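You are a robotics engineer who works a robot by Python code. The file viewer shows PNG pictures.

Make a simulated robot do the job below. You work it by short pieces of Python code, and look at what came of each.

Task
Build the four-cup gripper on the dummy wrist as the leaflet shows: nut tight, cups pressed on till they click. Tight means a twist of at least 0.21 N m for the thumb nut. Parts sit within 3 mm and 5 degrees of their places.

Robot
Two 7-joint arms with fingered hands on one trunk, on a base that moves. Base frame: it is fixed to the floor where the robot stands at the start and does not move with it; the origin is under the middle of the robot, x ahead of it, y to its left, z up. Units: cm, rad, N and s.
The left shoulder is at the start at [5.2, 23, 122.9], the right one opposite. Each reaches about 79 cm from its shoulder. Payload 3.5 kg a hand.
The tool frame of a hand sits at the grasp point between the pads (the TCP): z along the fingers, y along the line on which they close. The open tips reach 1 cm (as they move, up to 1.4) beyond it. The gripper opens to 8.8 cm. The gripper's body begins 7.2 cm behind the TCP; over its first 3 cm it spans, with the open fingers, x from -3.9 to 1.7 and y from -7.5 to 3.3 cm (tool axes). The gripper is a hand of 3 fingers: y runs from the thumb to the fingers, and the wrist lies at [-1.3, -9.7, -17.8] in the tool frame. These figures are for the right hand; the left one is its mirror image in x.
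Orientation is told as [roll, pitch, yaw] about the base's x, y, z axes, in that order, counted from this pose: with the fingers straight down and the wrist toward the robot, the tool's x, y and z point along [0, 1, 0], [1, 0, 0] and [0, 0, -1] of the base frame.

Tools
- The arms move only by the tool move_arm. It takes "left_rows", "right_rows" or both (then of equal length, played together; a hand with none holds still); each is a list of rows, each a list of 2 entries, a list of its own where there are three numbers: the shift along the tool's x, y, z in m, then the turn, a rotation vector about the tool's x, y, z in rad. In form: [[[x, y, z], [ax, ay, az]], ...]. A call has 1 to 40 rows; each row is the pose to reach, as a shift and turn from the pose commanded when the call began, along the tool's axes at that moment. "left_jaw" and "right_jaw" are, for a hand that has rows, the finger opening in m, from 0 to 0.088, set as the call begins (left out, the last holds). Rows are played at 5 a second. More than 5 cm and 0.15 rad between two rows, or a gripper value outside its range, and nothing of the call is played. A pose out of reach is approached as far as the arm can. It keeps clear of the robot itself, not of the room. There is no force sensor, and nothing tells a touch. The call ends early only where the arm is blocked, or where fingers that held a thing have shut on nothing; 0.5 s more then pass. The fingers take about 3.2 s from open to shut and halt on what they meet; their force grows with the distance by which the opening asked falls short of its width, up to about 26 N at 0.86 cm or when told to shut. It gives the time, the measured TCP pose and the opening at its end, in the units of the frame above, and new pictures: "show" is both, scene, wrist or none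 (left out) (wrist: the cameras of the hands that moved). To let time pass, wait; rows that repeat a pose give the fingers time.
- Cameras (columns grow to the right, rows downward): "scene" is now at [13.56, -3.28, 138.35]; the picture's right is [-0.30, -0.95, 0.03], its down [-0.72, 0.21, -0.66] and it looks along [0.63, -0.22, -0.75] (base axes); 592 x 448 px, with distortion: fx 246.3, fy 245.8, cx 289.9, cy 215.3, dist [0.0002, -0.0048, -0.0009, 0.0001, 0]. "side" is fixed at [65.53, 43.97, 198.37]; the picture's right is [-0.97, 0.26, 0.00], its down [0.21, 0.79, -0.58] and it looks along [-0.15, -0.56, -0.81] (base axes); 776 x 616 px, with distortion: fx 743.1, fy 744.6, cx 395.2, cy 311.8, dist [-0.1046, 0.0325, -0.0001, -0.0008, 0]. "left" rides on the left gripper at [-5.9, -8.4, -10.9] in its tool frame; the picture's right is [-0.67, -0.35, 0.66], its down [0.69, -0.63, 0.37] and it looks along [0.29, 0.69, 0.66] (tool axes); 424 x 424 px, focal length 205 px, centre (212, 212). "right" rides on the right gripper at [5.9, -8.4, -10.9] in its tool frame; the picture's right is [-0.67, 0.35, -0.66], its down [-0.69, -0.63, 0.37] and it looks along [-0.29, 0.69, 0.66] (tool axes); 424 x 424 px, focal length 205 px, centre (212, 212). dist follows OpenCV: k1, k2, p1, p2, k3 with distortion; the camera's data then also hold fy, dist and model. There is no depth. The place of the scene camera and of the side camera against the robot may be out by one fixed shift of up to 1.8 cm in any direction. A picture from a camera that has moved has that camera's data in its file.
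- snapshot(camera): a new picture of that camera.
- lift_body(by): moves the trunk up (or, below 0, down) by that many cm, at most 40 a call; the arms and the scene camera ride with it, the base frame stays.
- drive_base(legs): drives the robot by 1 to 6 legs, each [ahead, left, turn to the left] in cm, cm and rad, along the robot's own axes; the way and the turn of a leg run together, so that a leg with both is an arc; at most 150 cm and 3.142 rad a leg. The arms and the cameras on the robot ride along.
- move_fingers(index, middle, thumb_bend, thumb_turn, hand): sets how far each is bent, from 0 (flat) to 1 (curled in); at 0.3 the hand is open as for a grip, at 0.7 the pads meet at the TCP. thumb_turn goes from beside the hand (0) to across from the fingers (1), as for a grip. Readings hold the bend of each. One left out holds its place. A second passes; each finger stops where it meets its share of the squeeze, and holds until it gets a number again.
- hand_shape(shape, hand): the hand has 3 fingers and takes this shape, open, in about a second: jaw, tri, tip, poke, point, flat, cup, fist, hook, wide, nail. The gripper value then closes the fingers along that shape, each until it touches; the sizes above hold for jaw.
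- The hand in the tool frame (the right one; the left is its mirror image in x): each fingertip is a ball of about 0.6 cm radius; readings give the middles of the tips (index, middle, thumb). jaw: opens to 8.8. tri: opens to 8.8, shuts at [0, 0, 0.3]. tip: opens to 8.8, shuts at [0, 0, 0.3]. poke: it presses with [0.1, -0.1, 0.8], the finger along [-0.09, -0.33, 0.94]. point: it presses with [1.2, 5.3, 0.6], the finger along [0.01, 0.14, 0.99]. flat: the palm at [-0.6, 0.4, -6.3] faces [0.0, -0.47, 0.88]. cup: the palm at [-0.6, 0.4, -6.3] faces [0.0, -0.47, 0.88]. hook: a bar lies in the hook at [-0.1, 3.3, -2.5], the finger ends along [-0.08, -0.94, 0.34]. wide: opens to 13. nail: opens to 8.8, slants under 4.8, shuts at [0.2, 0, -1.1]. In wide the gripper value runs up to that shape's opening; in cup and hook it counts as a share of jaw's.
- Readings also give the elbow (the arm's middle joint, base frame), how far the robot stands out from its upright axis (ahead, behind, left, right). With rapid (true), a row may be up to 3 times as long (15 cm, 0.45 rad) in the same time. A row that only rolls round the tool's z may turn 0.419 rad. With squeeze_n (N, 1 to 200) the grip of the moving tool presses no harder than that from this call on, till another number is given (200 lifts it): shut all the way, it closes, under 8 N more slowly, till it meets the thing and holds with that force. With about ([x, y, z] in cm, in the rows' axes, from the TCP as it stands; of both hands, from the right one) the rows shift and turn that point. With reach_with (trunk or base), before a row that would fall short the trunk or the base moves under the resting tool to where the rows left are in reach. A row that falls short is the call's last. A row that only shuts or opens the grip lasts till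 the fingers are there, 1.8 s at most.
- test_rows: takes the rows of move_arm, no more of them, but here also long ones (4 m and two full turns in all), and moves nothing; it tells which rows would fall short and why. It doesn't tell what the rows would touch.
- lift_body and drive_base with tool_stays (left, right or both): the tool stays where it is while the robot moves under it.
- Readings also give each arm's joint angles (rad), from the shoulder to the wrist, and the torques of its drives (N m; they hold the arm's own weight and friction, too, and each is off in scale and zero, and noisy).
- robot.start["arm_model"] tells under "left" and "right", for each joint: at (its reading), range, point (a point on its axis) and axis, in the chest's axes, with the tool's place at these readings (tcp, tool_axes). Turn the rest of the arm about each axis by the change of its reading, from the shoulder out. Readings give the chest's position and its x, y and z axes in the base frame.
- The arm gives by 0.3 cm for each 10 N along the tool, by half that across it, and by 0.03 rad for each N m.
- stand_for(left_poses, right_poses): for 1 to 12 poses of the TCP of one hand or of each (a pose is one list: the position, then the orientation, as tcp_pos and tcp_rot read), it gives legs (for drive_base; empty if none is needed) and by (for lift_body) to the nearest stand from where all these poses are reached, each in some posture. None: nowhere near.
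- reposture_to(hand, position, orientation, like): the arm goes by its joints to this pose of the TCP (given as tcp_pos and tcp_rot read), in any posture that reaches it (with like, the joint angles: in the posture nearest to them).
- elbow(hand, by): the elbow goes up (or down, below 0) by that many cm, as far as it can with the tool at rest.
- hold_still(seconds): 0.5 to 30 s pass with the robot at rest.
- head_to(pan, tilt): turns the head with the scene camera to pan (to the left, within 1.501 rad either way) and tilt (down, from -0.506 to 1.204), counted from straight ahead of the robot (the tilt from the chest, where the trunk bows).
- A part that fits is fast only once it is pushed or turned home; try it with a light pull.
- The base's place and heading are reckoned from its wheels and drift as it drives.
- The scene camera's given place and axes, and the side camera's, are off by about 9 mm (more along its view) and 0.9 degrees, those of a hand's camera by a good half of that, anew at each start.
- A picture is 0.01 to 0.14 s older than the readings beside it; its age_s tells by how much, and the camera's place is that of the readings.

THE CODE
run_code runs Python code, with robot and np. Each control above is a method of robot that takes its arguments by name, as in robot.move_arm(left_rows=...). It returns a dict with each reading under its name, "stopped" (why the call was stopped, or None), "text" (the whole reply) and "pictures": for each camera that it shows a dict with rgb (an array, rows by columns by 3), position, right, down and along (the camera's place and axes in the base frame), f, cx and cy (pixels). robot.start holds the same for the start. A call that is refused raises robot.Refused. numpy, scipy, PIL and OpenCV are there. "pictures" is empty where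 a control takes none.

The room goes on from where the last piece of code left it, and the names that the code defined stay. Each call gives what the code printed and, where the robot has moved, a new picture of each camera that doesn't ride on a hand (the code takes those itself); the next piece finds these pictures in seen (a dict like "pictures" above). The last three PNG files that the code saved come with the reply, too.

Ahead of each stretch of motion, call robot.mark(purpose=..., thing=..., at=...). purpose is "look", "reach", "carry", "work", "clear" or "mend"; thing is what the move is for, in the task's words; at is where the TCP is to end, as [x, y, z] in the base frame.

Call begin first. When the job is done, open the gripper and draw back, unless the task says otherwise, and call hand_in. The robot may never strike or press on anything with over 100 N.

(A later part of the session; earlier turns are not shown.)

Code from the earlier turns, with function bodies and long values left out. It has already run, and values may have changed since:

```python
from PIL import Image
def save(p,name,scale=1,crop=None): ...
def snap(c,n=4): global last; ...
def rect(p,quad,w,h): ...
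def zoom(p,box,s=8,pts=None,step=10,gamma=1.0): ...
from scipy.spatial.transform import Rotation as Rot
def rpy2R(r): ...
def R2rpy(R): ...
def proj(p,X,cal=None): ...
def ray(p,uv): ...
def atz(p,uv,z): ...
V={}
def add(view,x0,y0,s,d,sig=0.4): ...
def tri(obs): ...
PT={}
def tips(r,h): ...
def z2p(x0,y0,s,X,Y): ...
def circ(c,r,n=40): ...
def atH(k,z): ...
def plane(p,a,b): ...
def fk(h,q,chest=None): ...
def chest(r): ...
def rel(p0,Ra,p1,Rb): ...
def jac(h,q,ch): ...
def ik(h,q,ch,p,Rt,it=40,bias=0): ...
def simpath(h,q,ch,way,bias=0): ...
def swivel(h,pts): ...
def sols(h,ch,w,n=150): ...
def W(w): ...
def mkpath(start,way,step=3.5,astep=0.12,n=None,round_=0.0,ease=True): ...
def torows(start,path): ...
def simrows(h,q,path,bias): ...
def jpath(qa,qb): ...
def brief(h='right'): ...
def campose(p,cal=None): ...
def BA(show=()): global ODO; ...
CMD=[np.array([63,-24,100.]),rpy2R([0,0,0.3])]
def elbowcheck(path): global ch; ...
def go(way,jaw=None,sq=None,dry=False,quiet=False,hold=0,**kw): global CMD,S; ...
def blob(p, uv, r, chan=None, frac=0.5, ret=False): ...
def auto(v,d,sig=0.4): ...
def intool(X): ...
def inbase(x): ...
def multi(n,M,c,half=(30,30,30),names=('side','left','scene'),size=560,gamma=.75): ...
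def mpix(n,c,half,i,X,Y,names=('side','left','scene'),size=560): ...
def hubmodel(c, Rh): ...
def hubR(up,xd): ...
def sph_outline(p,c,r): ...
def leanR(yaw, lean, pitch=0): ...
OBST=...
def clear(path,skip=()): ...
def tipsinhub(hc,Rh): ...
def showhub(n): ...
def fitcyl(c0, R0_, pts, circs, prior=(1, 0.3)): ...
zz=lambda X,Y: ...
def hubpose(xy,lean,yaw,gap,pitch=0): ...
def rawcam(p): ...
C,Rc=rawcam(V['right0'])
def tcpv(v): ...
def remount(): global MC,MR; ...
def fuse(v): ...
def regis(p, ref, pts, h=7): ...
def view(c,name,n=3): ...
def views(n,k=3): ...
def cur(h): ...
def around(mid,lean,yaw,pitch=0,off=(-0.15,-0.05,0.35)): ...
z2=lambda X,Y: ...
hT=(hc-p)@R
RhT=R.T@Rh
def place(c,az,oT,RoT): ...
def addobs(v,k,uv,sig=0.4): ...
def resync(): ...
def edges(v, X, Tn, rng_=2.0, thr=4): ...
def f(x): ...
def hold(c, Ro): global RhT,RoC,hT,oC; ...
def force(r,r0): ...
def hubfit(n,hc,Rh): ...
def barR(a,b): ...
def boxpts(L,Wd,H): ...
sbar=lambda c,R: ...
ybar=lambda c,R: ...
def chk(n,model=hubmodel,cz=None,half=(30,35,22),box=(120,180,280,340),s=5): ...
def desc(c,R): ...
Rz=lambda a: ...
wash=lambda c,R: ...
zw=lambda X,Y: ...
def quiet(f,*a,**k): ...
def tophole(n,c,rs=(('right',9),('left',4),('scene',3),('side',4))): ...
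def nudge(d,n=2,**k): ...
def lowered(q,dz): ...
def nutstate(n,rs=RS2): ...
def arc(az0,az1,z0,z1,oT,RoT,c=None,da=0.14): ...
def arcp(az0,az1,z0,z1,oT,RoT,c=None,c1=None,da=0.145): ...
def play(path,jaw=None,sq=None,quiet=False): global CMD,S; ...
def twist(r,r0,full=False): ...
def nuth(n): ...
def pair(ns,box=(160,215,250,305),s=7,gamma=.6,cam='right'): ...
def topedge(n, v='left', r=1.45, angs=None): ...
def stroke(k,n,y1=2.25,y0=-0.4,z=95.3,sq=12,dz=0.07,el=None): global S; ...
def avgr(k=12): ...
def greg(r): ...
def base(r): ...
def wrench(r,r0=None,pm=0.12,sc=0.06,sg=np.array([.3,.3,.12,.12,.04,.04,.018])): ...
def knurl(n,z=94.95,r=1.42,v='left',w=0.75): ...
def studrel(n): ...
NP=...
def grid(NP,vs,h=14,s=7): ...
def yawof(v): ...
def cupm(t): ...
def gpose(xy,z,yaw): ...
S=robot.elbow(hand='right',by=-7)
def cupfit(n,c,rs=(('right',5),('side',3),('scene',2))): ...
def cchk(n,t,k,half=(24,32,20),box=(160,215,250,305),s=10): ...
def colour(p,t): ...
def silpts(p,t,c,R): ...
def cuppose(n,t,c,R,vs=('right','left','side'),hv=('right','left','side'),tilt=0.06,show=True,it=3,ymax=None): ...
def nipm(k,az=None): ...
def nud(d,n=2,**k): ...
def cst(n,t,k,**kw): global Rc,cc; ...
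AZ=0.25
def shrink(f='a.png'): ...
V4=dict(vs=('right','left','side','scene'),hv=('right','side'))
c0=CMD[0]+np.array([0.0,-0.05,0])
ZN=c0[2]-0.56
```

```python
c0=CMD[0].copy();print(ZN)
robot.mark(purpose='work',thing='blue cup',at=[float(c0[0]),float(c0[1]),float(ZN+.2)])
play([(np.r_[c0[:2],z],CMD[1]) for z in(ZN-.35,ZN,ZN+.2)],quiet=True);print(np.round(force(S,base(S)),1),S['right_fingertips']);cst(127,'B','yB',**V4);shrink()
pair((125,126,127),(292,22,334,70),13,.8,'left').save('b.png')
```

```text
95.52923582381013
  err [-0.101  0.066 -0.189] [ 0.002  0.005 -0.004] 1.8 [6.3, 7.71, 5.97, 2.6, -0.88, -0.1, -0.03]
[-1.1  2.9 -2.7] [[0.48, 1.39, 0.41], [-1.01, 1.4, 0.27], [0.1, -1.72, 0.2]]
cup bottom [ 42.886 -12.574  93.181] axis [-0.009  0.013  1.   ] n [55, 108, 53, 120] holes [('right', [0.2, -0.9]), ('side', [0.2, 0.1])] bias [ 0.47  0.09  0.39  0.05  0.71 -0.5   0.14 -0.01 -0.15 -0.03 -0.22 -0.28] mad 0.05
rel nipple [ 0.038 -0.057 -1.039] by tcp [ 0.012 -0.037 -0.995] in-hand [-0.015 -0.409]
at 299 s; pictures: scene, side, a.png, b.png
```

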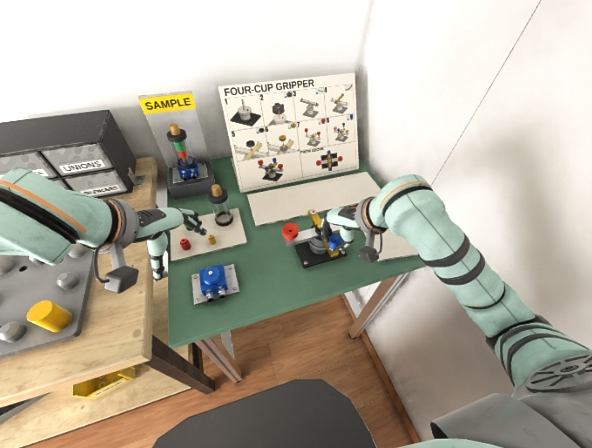

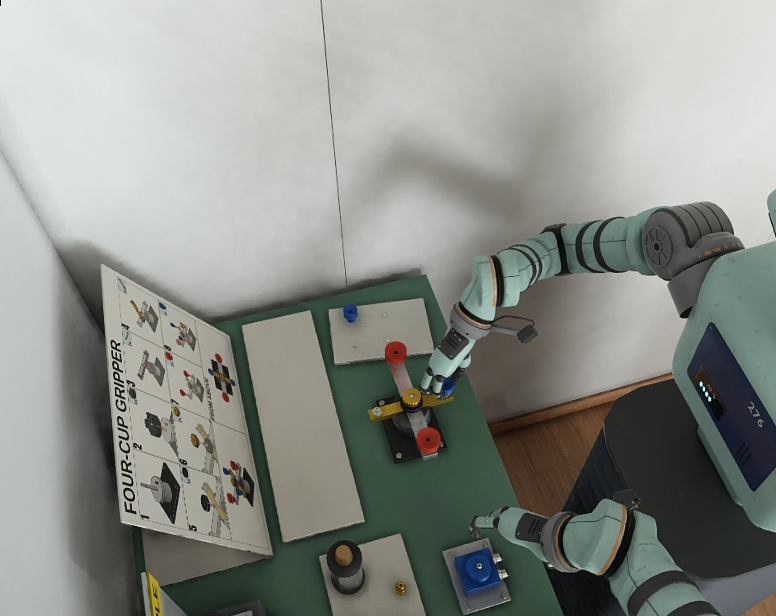

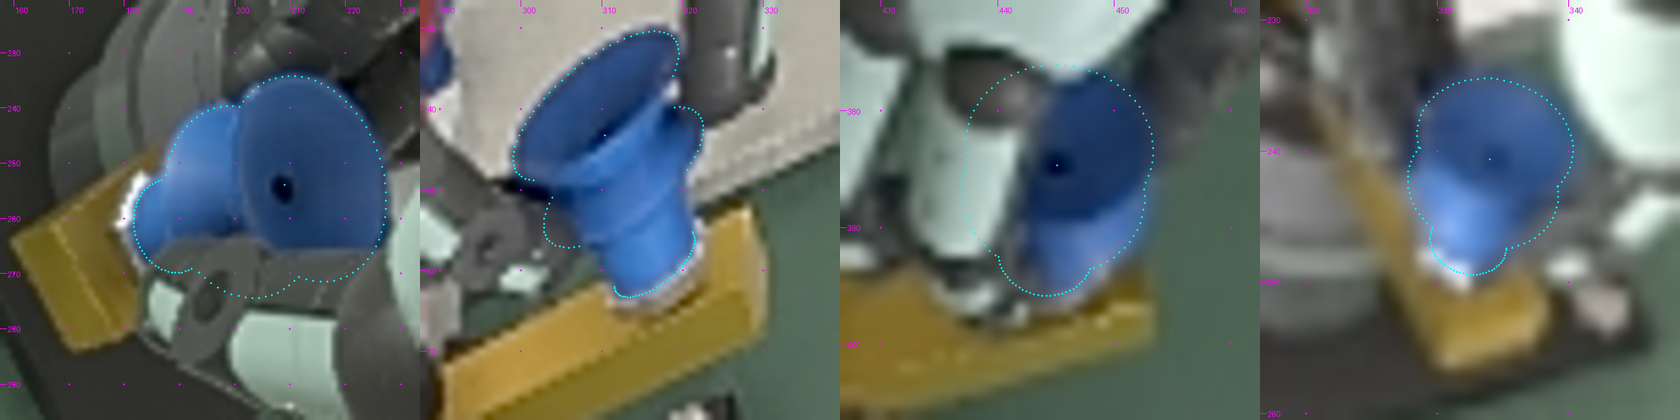

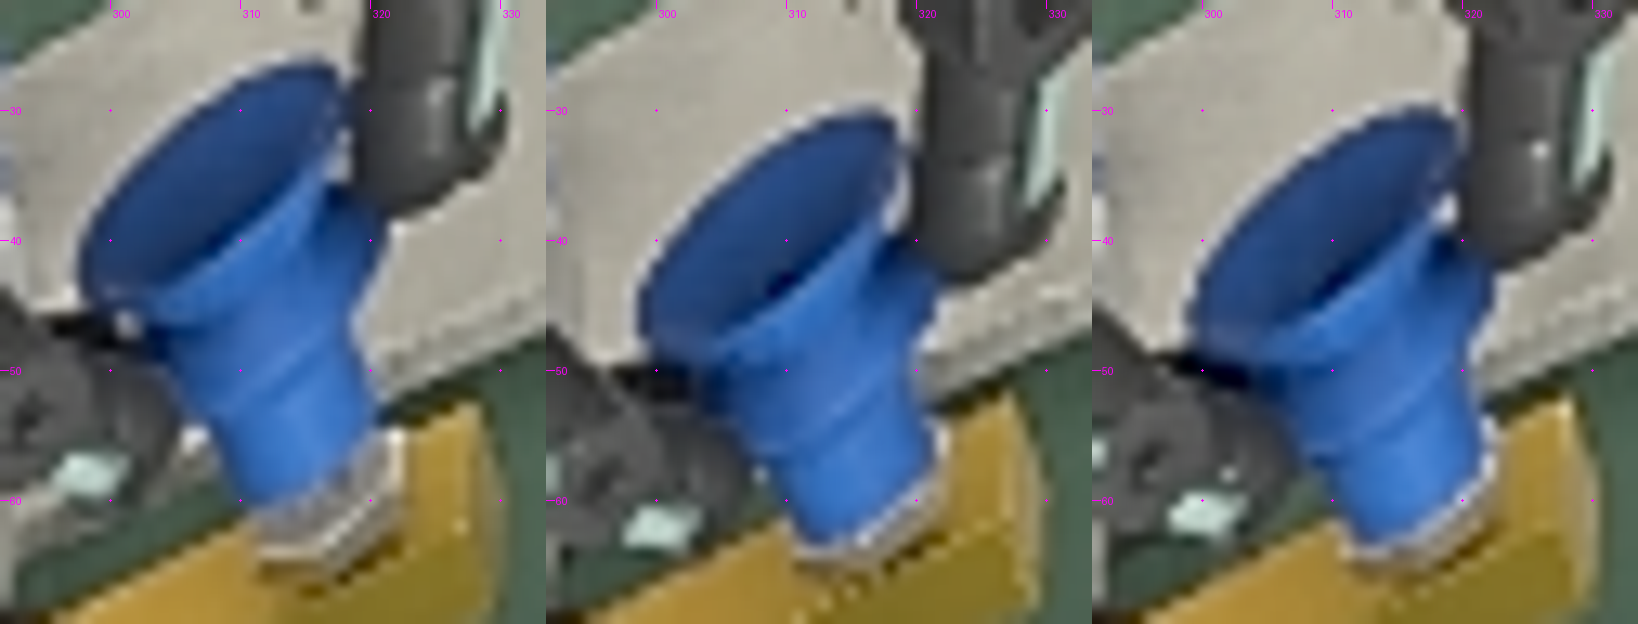

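```python
nud([-0.01,0.06,0.12],n=2);cst(128,'B','yB',**V4);shrink()
pair((126,127,128),(292,22,334,70),13,.8,'left').save('b.png')
```

```text
err [-0.101  0.026 -0.289] [ 0.001  0.002 -0.004] 1.76 [7.22, 7.34, 5.93, 3.05, -0.68, 0.1, 0.02]
  F on hand [-0.5  2.  -4. ] tips [[0.48, 1.39, 0.41], [-1.01, 1.4, 0.27], [0.03, -1.73, 0.21]] cmd z 95.85 tcp [42.76, -12.28, 95.56]
cup bottom [ 42.9   -12.595  93.179] axis [-0.008  0.019  1.   ] n [58, 107, 51, 117] holes [('right', [0.2, -0.8]), ('side', [0.1, 0.1])] bias [ 0.52  0.06  0.47  0.07  0.75 -0.53  0.13 -0.02 -0.11 -0.   -0.28 -0.29] mad 0.05
rel nipple [ 0.052 -0.079 -1.041] by tcp [ 0.013 -0.019 -0.966] in-hand [ 0.043 -0.206]
at 300 s; pictures: scene, side, a.png, b.png
```

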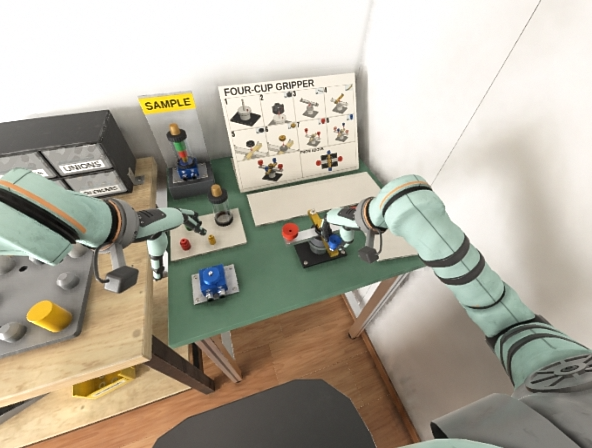

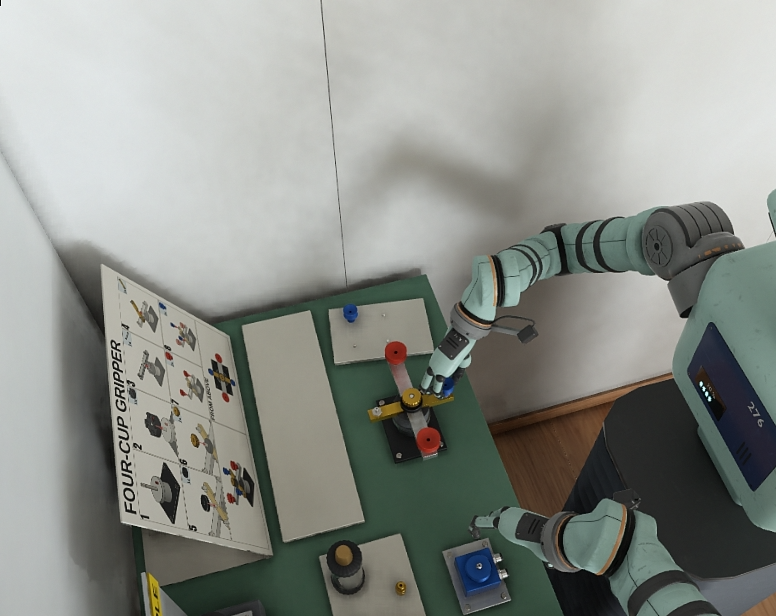

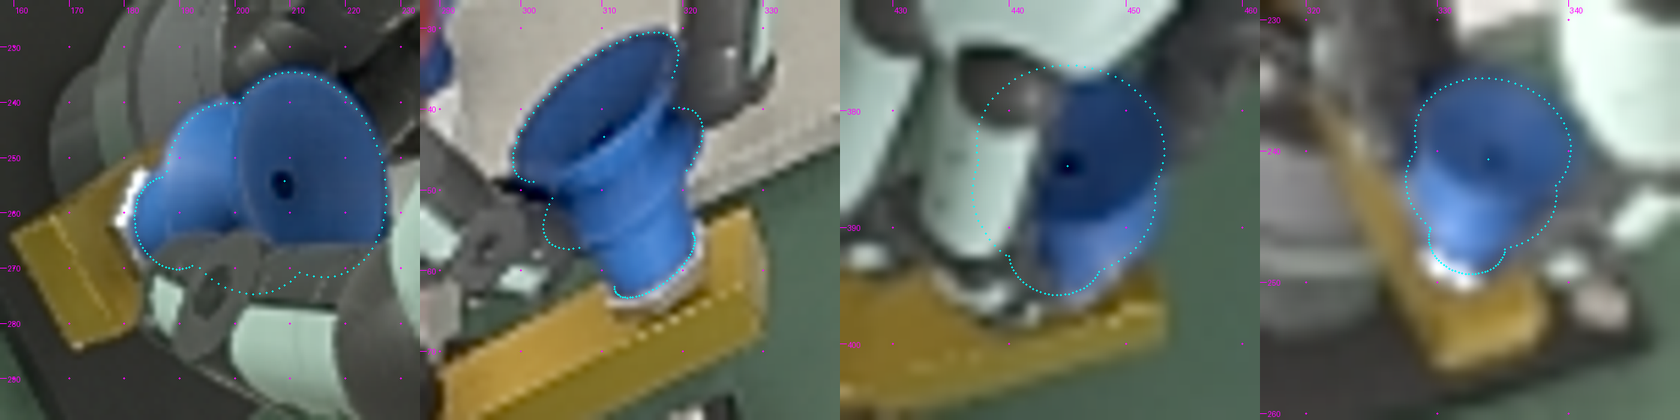

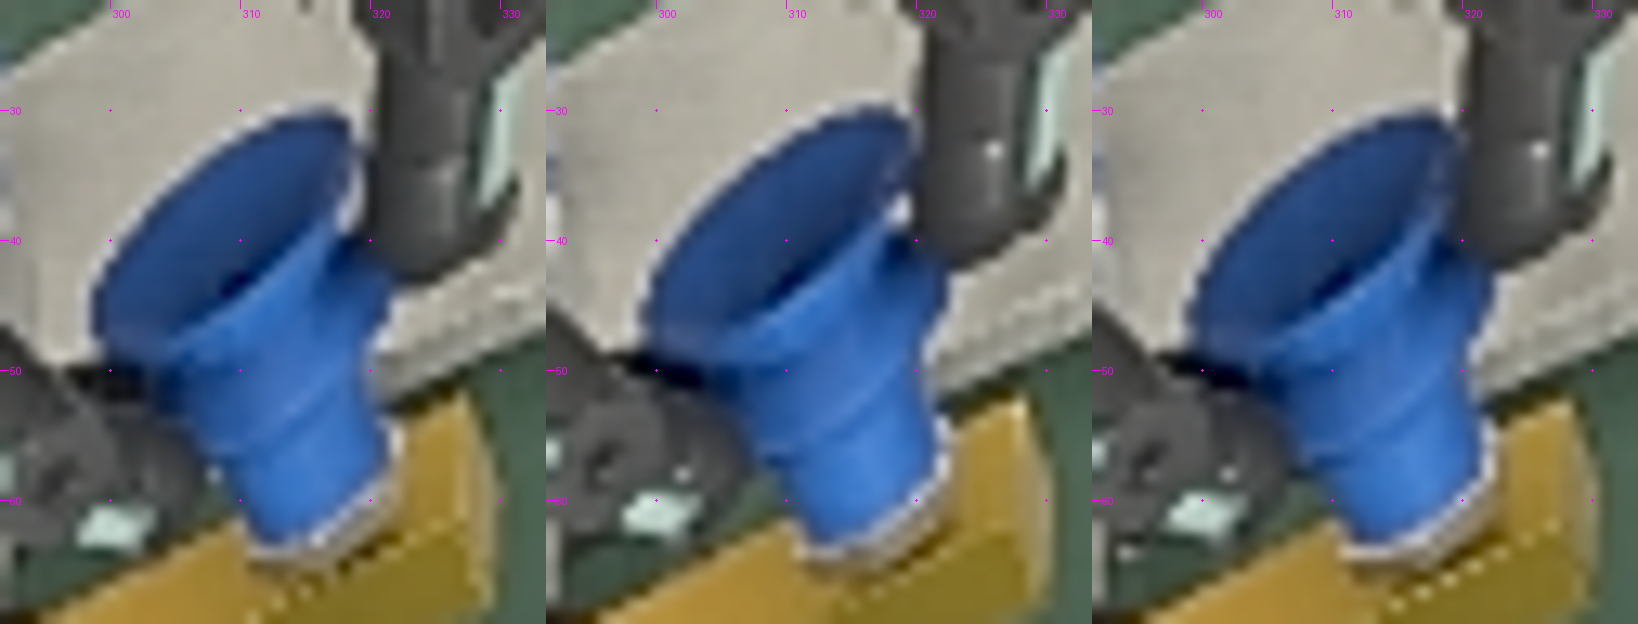

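```python
OBST.pop('B1');OBST['yB']=(*NP['yB'][:2],96.25,1.3)
Y=-0.2
g=gpose(PT['B2'],88.1,Y)
way=[(np.r_[CMD[0][:2]+[.2,-.2],98.9],CMD[1]),gpose((51.5,-27.5),98.5,-0.05),gpose(PT['B2'],93.3,Y),gpose(PT['B2'],90.4,Y)]
pth=mkpath(tuple(CMD),way,round_=.7,step=3.2);clear(pth+[g]);print(np.round([p for p,R in pth],1));o=elbowcheck(pth)
t=robot.test_rows(right_rows=torows(CMD,pth))['text'].split('\n')[0];assert t.startswith('every') and o[:,0].min()>-37,t
robot.mark(purpose='clear',thing='blue cup',at=[float(v) for v in way[0][0]])
play([tuple(CMD)],jaw=4.0,quiet=True)
views(129,3);cuppose(129,'B',np.r_[NP['yB'][:2],93.2],np.eye(3),ymax=272,show=False,**V4)
robot.mark(purpose='reach',thing='blue cup',at=[float(v) for v in g[0]])
play(pth)
views(130,3)
h=cupfit(130,PT['B2'],(('right',4),));print('in tool',intool(h),intool(PT['B2']))
cuppose(130,'B',np.r_[NP['yB'][:2],93.2],np.eye(3),vs=('left','side','scene'),hv=('side','scene'))
M=cupm('B')(np.r_[PT['B2'][:2],85.72])
zoom(V['right130'],(140,180,280,320),7,proj(V['right130'],M),gamma=.8).save('b.png')
```

```text
{'tray': (3.4, 11), 'B2': (2.5, 11)}
[[ 43.  -12.5  97.7]
 [ 43.6 -13.5  98.7]
 [ 44.7 -15.3  98.8]
 [ 46.  -17.6  98.8]
 [ 47.4 -20.1  98.7]
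 [ 48.9 -22.8  98.6]
 [ 50.5 -25.5  98.5]
 [ 51.7 -28.1  97.9]
 [ 52.3 -30.5  96.5]
 [ 52.8 -32.7  95.1]
 [ 53.2 -34.4  93.8]
 [ 53.5 -35.4  92.3]
 [ 53.5 -35.5  90.4]]
elbow y min -34.4 (worst -41.9) wrist y -34.8 elbow z 99.0 swivel end 40 err 0.000 q [ 0.28  0.74  0.2   1.68  1.08 -1.6   0.67]
  err [-0.101 -0.224 -0.029] [ 0.001  0.002 -0.004] 3.87 [5.8, 6.59, 4.52, 2.41, -0.21, 0.2, 0.04]
cup bottom [ 42.87  -12.525  93.211] axis [-0.01   0.001  1.   ] n [98, 125, 72, 119] holes [('right', [0.1, -0.3]), ('side', [0.5, 0.1])] bias [ 0.5   0.03  0.09  0.06  1.75  0.69  0.03  0.02  0.1  -0.02 -0.15 -0.21] mad 0.05
stopped None | t 305.1 pos [53.66, -35.56, 90.5] rot [-0.001, 0.005, -0.2] open 3.9 tips [[0.5, 2.57, 0.28], [-0.85, 2.58, 0.24], [-0.1, -2.69, 0.25]]
  q [0.278, 0.752, 0.197, 1.695, 1.089, -1.607, 0.688] tau [7.76, 10.6, 4.91, 3.6, -0.19, 0.23, 0.01] elbow [16.36, -33.51, 99.29] chest [3.72, 10.94, 120.04] out [54.9, 25.1, 45.7, 52.4]
  !! right joints allow a turn about the tool's z of: [2.443, -2.094]
  err [ 0.163 -0.086  0.1  ] [0.    0.005 0.   ] 3.9 
hole [ 53.53  -35.655  88.251] vs model [0.073 0.015 0.   ] res [-0.  0.  0.] [188.797 260.801]
in tool [-0.16  -0.023  2.152] [-0.189 -0.091  2.152]
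cup bottom [ 42.869 -12.562  93.211] axis [-0.005  0.01   1.   ] n [125, 106, 119] holes [('side', [0.2, 0.0]), ('scene', [-0.0, -0.2])] bias [ 0.08  0.23  0.11  0.05  0.01  0.   -0.01 -0.04 -0.23] mad 0.03
at 305 s; pictures: scene, side, a.png, b.png
```

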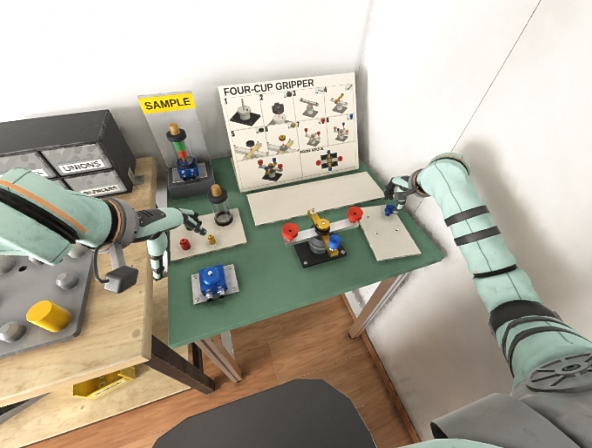

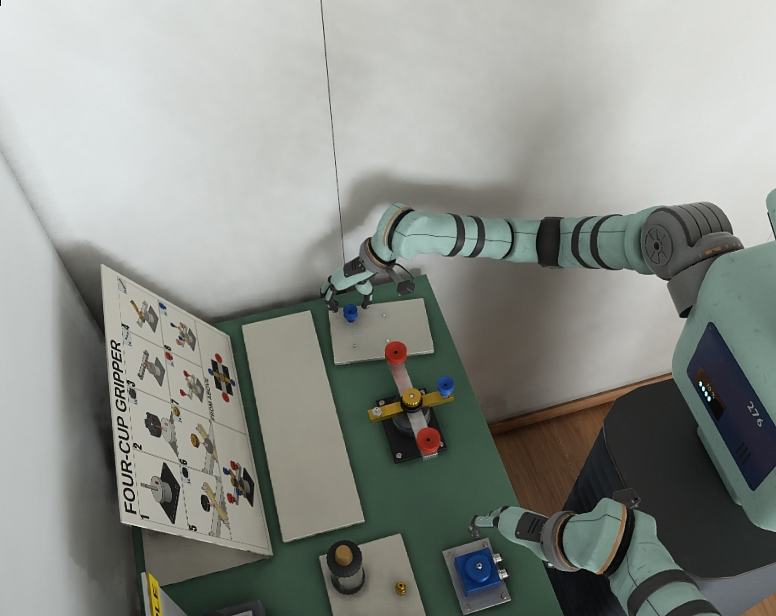

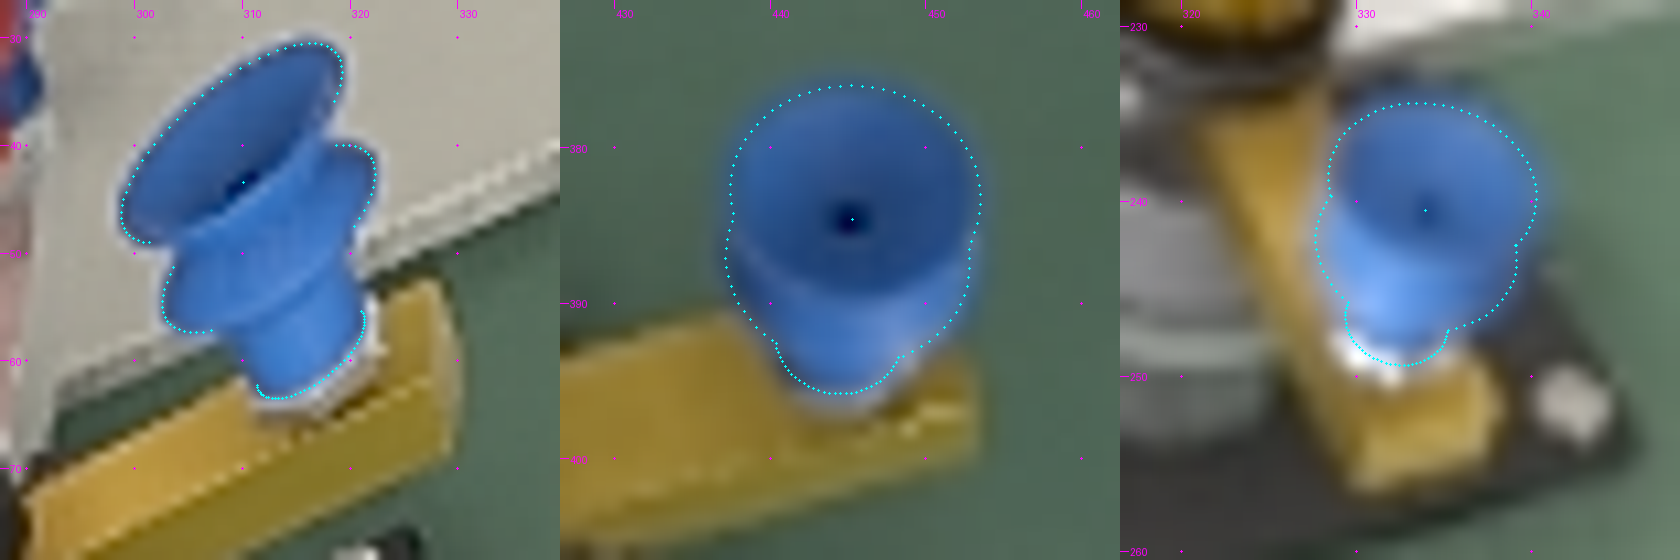

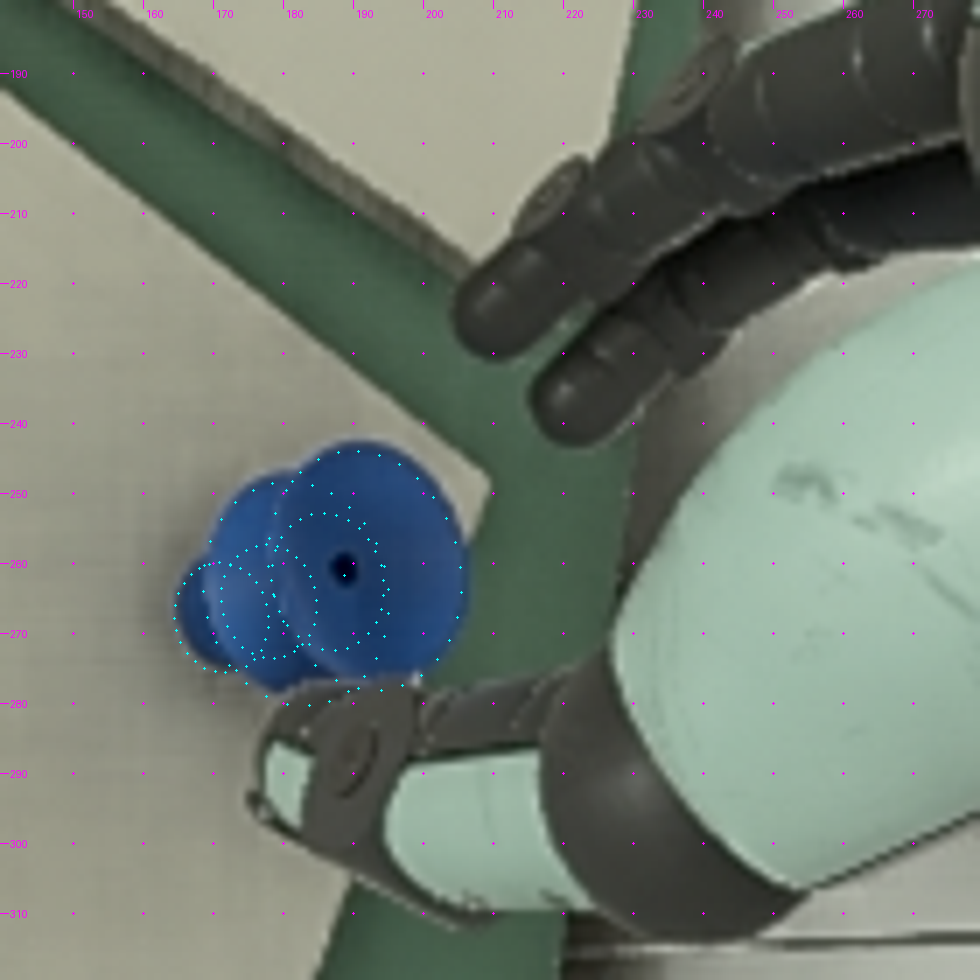

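```python
go([gpose(PT['B2'][:2]+[-0.02,0.0],88.08,Y)],n=3,quiet=True)
views(131,3);h=cupfit(131,PT['B2']-[0,0,.03],(('right',5),));e=intool(h);print('in tool',e,intool(PT['B2']),cur('right')[0])
d=np.array([e[0]+0.2,e[1]+0.04,cur('right')[0][2]-88.08]);print(d)
if np.linalg.norm(d)<.4:
    p1=(CMD[0]+CMD[1]@(0.7*d),CMD[1])
    play([p1]*5,jaw=1.3,sq=7,quiet=True);print(S['right_fingertips'],force(S,base(S)))
    views(132,3);c,Ro=cuppose(132,'B',np.r_[PT['B2'][:2],85.72],np.eye(3),vs=('right','side','scene'),hv=('right',));print(intool(c),cur('right')[0])
```

```text
err [-0.127 -0.136  0.12 ] [0.    0.005 0.   ] 3.9 [7.85, 9.66, 4.86, 3.7, -0.23, 0.2, 0.03]
hole [ 53.44  -35.745  88.221] vs model [-0.017 -0.075  0.   ] res [0. 0. 0.] [206.756 252.918]
in tool [-0.125  0.098  0.027] [-0.047  0.099 -0.003] [ 53.369 -35.604  88.248]
[0.075 0.138 0.168]
  err [ 0.008 -0.119  0.068] [0.    0.005 0.   ] 2.11 [7.95, 10.04, 4.92, 3.6, -0.19, 0.25, 0.03]
[[0.4, 1.56, 0.27], [-0.92, 1.55, 0.31], [0.1, -1.73, 0.22]] [-0.163  0.029  0.198]
cup bottom [ 53.538 -35.72   85.785] axis [ 0.023 -0.006  1.   ] n [63, 118, 94] holes [('right', [0.2, -0.1])] bias [ 0.49 -0.03 -0.24 -0.04  0.64  0.01 -0.05 -0.63 -0.14] mad 0.04
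[-0.135  0.029  2.211] [ 53.547 -35.579  87.996]
at 307 s; pictures: scene, side, a.png
```

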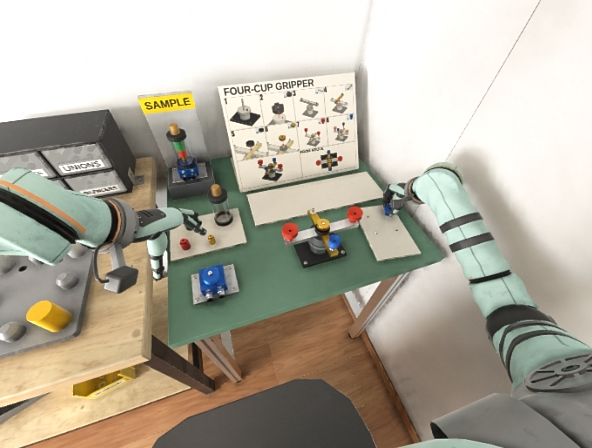

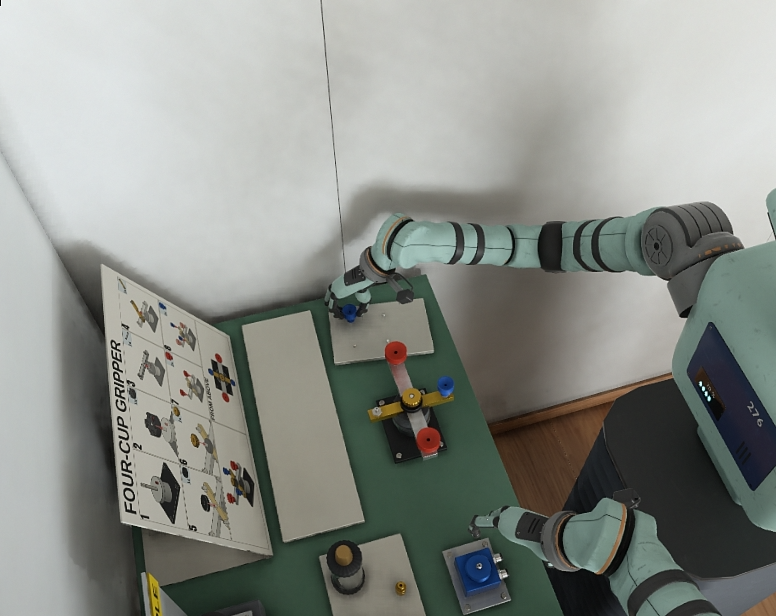

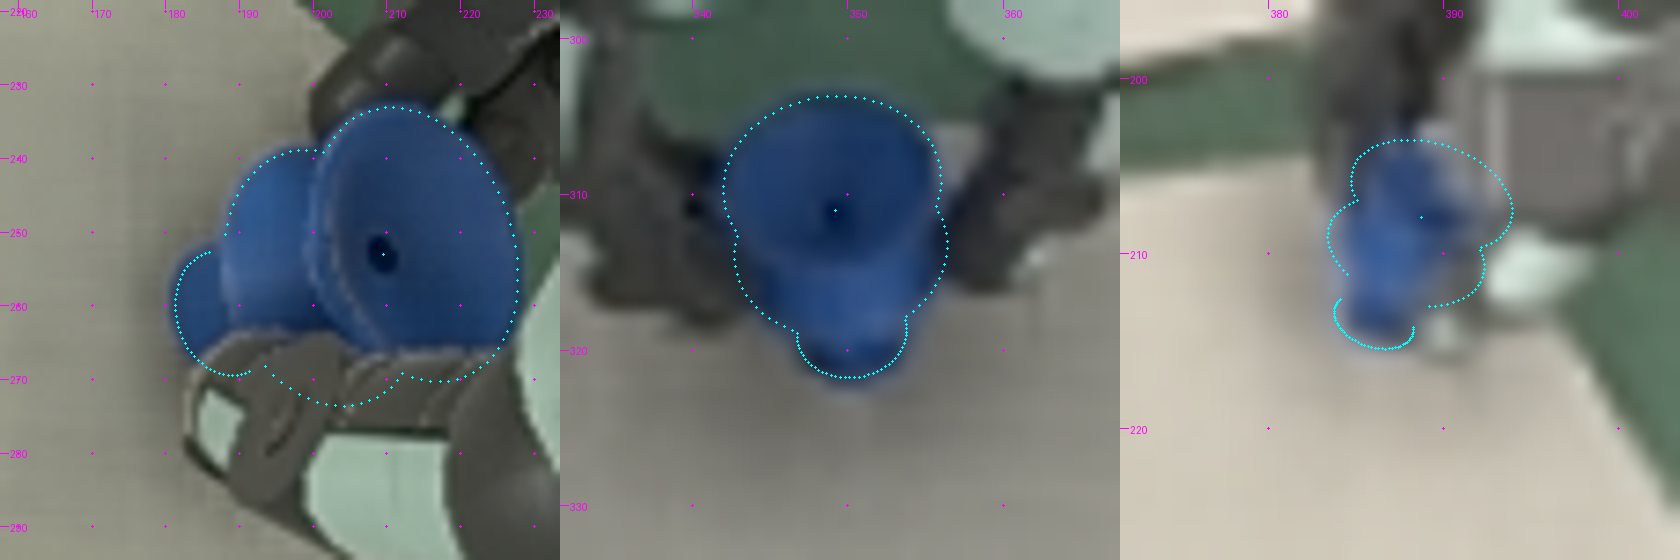

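```python
hold(np.r_[53.52,-35.72,85.76],np.eye(3));print(hT,oC);u0=blob(V['right132'],[209.5,253],5)
AZ=0.35
tgt=place([*NP['yA'][:2],94.95],AZ,hT,RhT)
way=[(CMD[0]+[0,0,4.0],CMD[1]),place([54.4,-27,95.8],0.2,hT,RhT),place([54.3,-14.1,96.2],AZ,hT,RhT),tgt]
st0=[(CMD[0]+[0,0,z],CMD[1]) for z in(.3,.9)]
pth=st0+mkpath(st0[-1],way,step=2.9,round_=.8);o=elbowcheck(pth);clear(pth+[place([*NP['yA'][:2],93.0],AZ,hT,RhT)],('B2',));print(np.round([p+R@hT for p,R in pth],1))
t=robot.test_rows(right_rows=torows(CMD,pth))['text'].split('\n')[0];assert t.startswith('every') and o[:,0].min()>-37,t
robot.mark(purpose='carry',thing='blue cup',at=[float(v) for v in place([*NP['yA'][:2],93.25],AZ,hT,RhT)[0]])
play(pth);cst(133,'B','yA',hv=('right','side'))
```

```text
[-0.138  0.012  2.236] [-0.285 -0.005  2.202]
elbow y min -33.6 (worst -41.7) wrist y -34.8 elbow z 98.5 swivel end 39 err 0.000 q [ 0.57  0.62 -0.19  1.99  1.23 -2.    1.08]
{'stud': (1.0, 11), 'sA': (3.1, 11), 'yA': (3.4, 11)}
[[ 53.6 -35.6  86. ]
 [ 53.6 -35.6  86.6]
 [ 53.6 -35.6  88.3]
 [ 53.6 -34.9  89.8]
 [ 53.8 -33.6  91.1]
 [ 53.9 -31.7  92.4]
 [ 54.1 -29.7  93.9]
 [ 54.3 -27.4  95.3]
 [ 54.4 -24.8  95.9]
 [ 54.4 -22.1  96. ]
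 [ 54.3 -19.6  96. ]
 [ 54.3 -17.3  96.1]
 [ 54.3 -15.3  96.1]
 [ 54.3 -13.6  95.7]
 [ 54.2 -12.1  95. ]]
stopped None | t 311.6 pos [54.16, -12.16, 97.08] rot [-0.003, 0.004, 0.146] open 2.05 tips [[0.4, 1.56, 0.27], [-1.05, 1.49, 0.21], [0.01, -1.68, 0.24]]
  q [0.564, 0.623, -0.18, 2.007, 1.237, -2.011, 1.089] tau [10.22, 6.44, 4.8, 2.76, -0.27, 0.12, 0.03] elbow [24.69, -28.25, 99.23] chest [3.66, 11.04, 120.02] out [55.3, 25.1, 45.8, 46.7]
  !! right joints allow a turn about the tool's z of: [1.571, -2.443]
  err [-0.066 -0.198 -0.106] [-0.001 -0.001 -0.004] 2.05 
cup bottom [ 54.248 -12.322  94.96 ] axis [0.034 0.013 0.999] n [62, 108, 98] holes [('right', [0.1, -0.1]), ('side', [0.0, 0.1])] bias [ 0.51 -0.16  0.15 -0.15  0.87 -0.07  0.04  0.1  -0.08] mad 0.05
rel nipple [-0.001 -0.219  0.72 ] by tcp [ 0.025 -0.2    0.682] in-hand [-0.018  0.302]
at 312 s; pictures: scene, side, a.png
```

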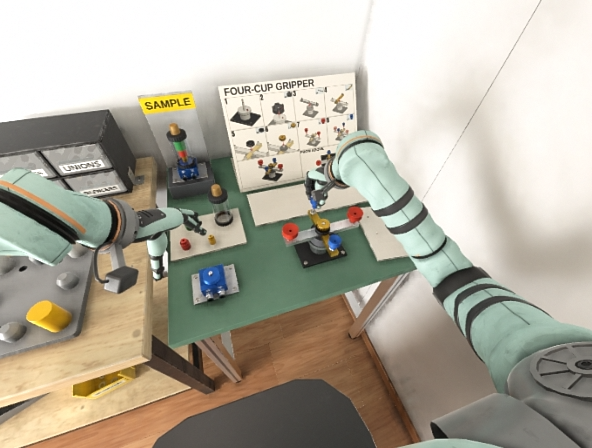

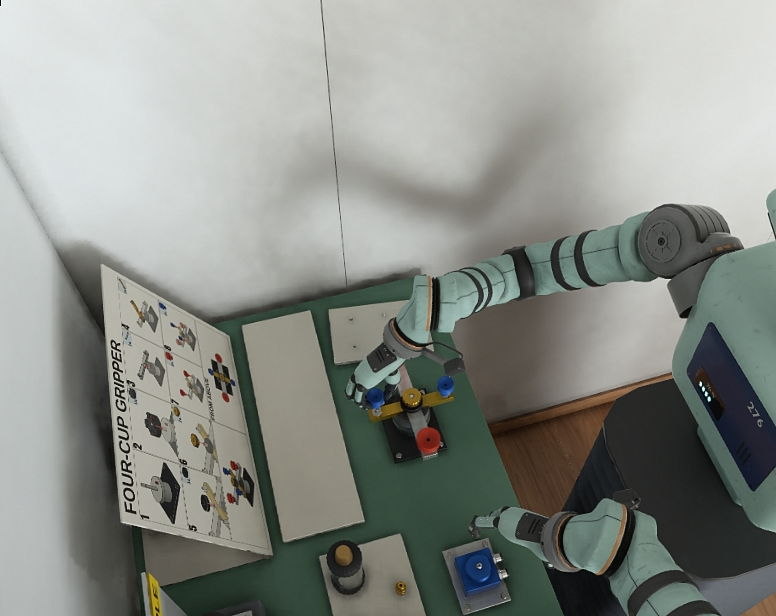

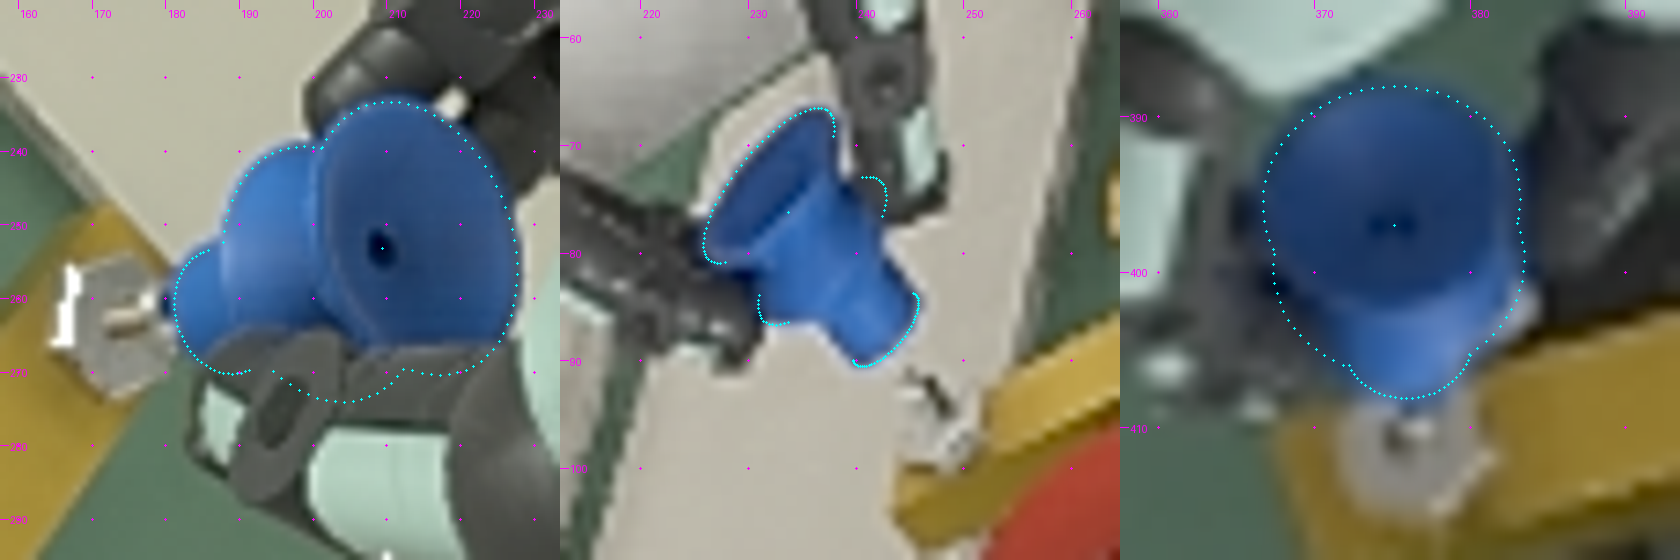

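```python
hold(cc,Rc)
dR=Rot.from_rotvec([0.008,-0.036,0]).as_matrix();cb=CMD[0]+CMD[1]@hT;R1_=dR@CMD[1]
p1=(cb+[0.0,0.15,-0.58]-R1_@hT,R1_)
go([p1],n=3,quiet=True);print(np.round(force(S,base(S)),1));cst(134,'B','yA',hv=('right','side'))
```

```text
err [ 0.033 -0.071 -0.125] [-0.001  0.002 -0.003] 1.98 [9.09, 5.53, 4.46, 2.63, -0.34, 0.2, 0.01]
[-1.3 -0.3  1.6]
cup bottom [ 54.204 -12.056  94.285] axis [ 0.005 -0.002  1.   ] n [62, 109, 100] holes [('right', [0.1, -0.2]), ('side', [0.2, 0.0])] bias [ 0.46 -0.18  0.18 -0.09  0.41 -0.06  0.05  0.13 -0.13] mad 0.06
rel nipple [-0.045  0.048  0.046] by tcp [-0.024  0.062  0.071] in-hand [0.048 0.536]
at 313 s; pictures: scene, side, a.png
```

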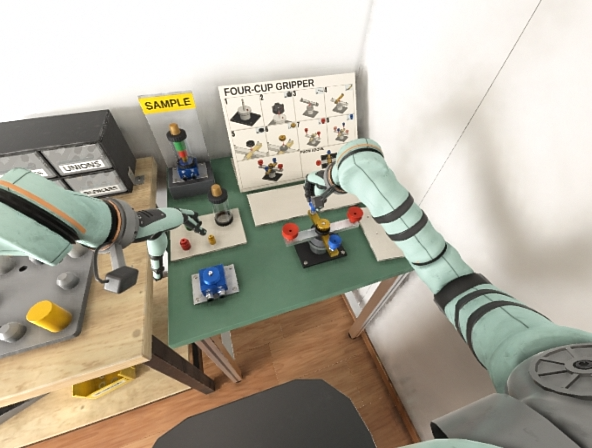

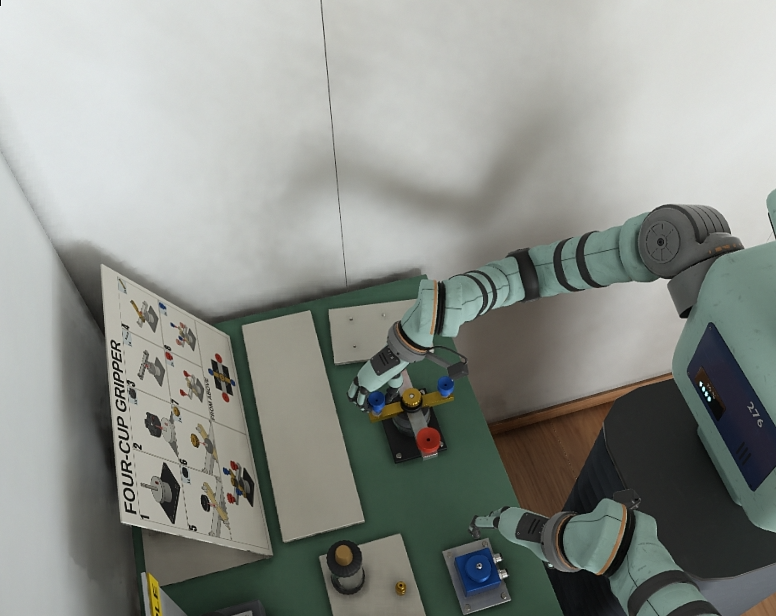

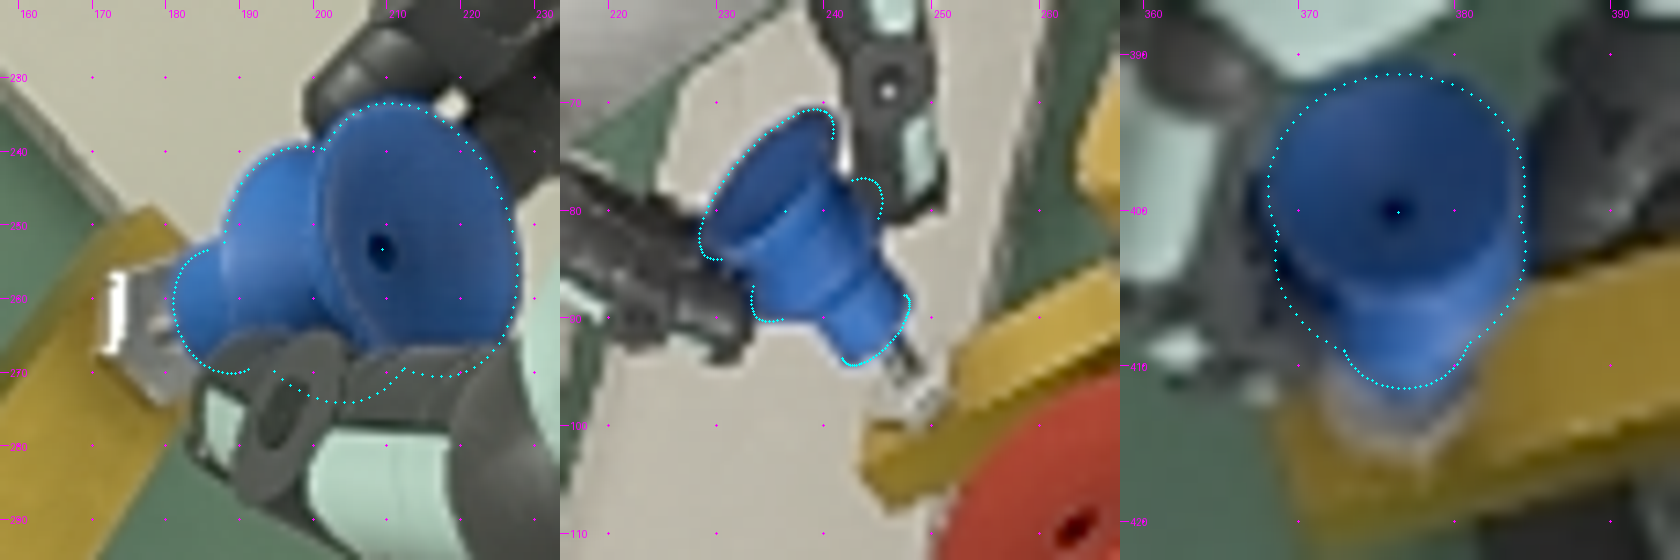

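```python
hold(cc,Rc)
c0=CMD[0]+np.array([0.03,-0.04,0])
play([(c0+[0,0,-z],CMD[1]) for z in(.15,.38,.58)],quiet=True);print(np.round(force(S,base(S)),1),S['right_fingertips']);cst(135,'B','yA',hv=('right','side'))
```

```text
err [ 0.133 -0.191 -0.055] [-0.001  0.003 -0.005] 1.97 [9.49, 5.73, 4.75, 2.91, -0.33, 0.12, 0.01]
[-0.2  0.2  0.3] [[0.4, 1.56, 0.27], [-1.05, 1.49, 0.21], [0.01, -1.68, 0.24]]
cup bottom [ 54.315 -12.073  93.682] axis [ 0.018 -0.028  0.999] n [60, 109, 97] holes [('right', [0.1, -0.1]), ('side', [0.1, 0.1])] bias [ 0.54 -0.12  0.17  0.86  0.55 -0.05  0.05  0.2  -0.03] mad 0.05
rel nipple [ 0.066  0.03  -0.557] by tcp [ 0.06  -0.033 -0.452] in-hand [0.152 0.633]
at 314 s; pictures: scene, side, a.png
```

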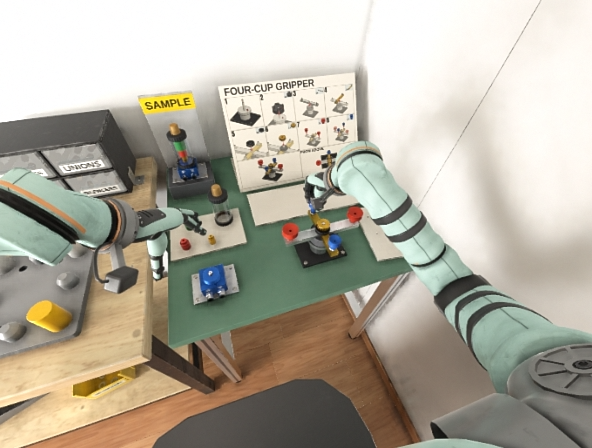

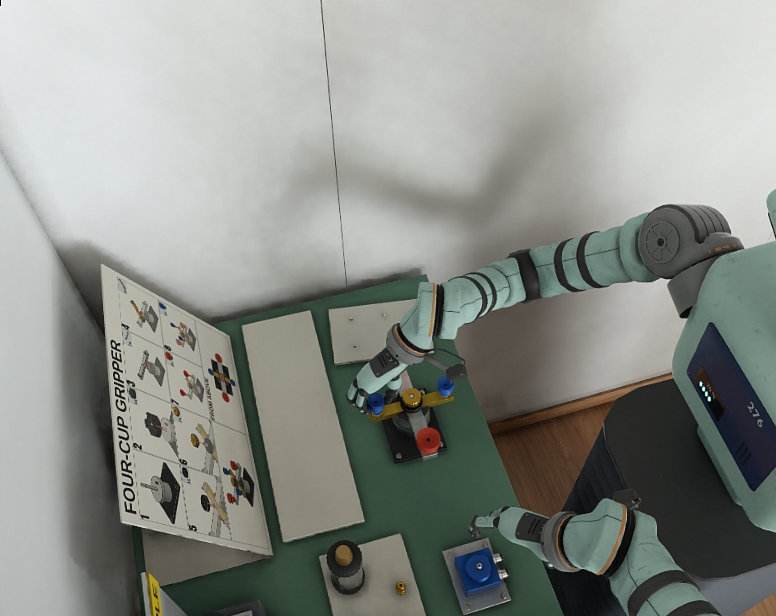

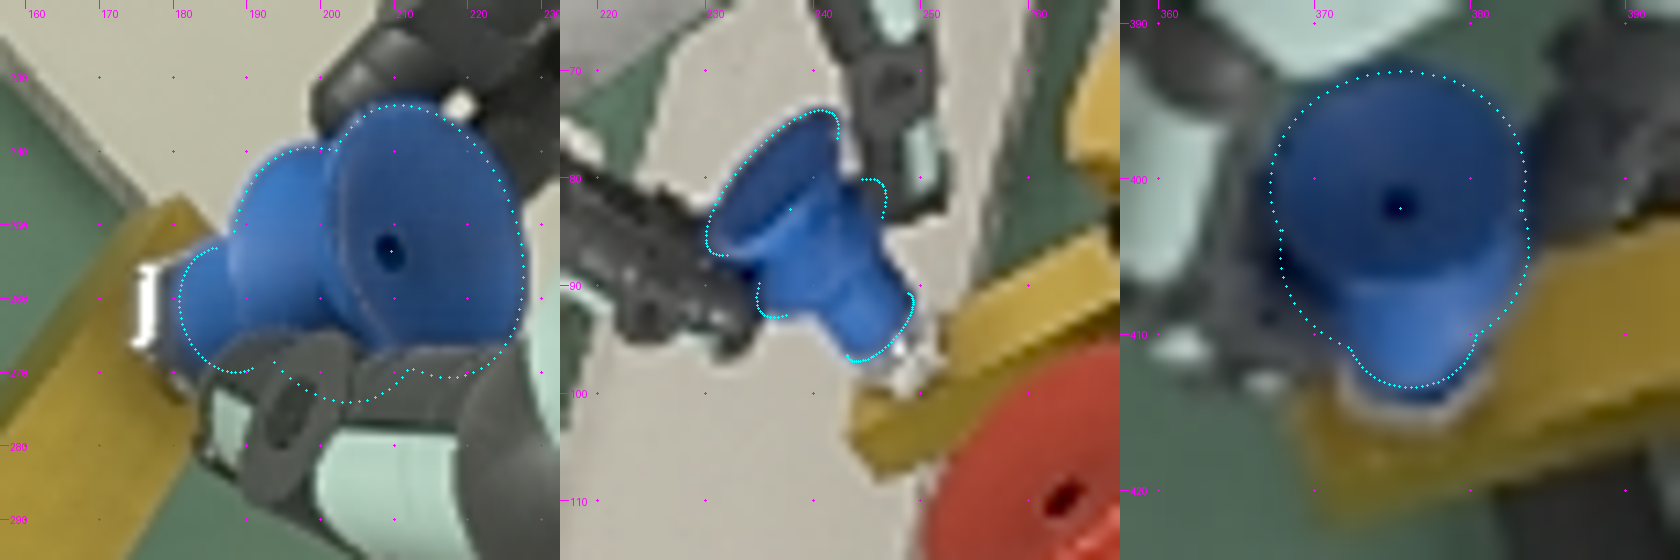

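```python
c0=CMD[0]+np.array([-0.06,0.02,0]);ZN=c0[2]-0.48
robot.mark(purpose='work',thing='blue cup',at=[float(v) for v in c0-[0,0,1.25]])
play([(c0+[0,0,-z],CMD[1]) for z in(.25,.55,.85,1.08,1.25)],jaw=1.1,sq=15,quiet=True);print(np.round(force(S,base(S)),1),S['right_fingertips']);cst(136,'B','yA',hv=('right','side'))
```

```text
err [ 0.003 -0.021  0.515] [-0.004 -0.003 -0.004] 1.86 [3.38, 5.19, 0.93, -0.67, 0.48, -0.73, -0.08]
[ 2.  -0.3 14.3] [[0.55, 1.55, 0.28], [-1.05, 1.49, 0.21], [-0.06, -1.61, 0.19]]
cup bottom [ 54.27  -12.08   93.197] axis [-0.003  0.017  1.   ] n [60, 111, 93] holes [('right', [0.2, -0.2]), ('side', [0.1, 0.1])] bias [ 0.45 -0.09  0.12 -0.02 -0.28 -0.01  0.05  0.05 -0.29] mad 0.05
rel nipple [ 0.021  0.023 -1.042] by tcp [-0.026  0.161 -1.139] in-hand [2.005 0.025]
at 315 s; pictures: scene, side, a.png
```

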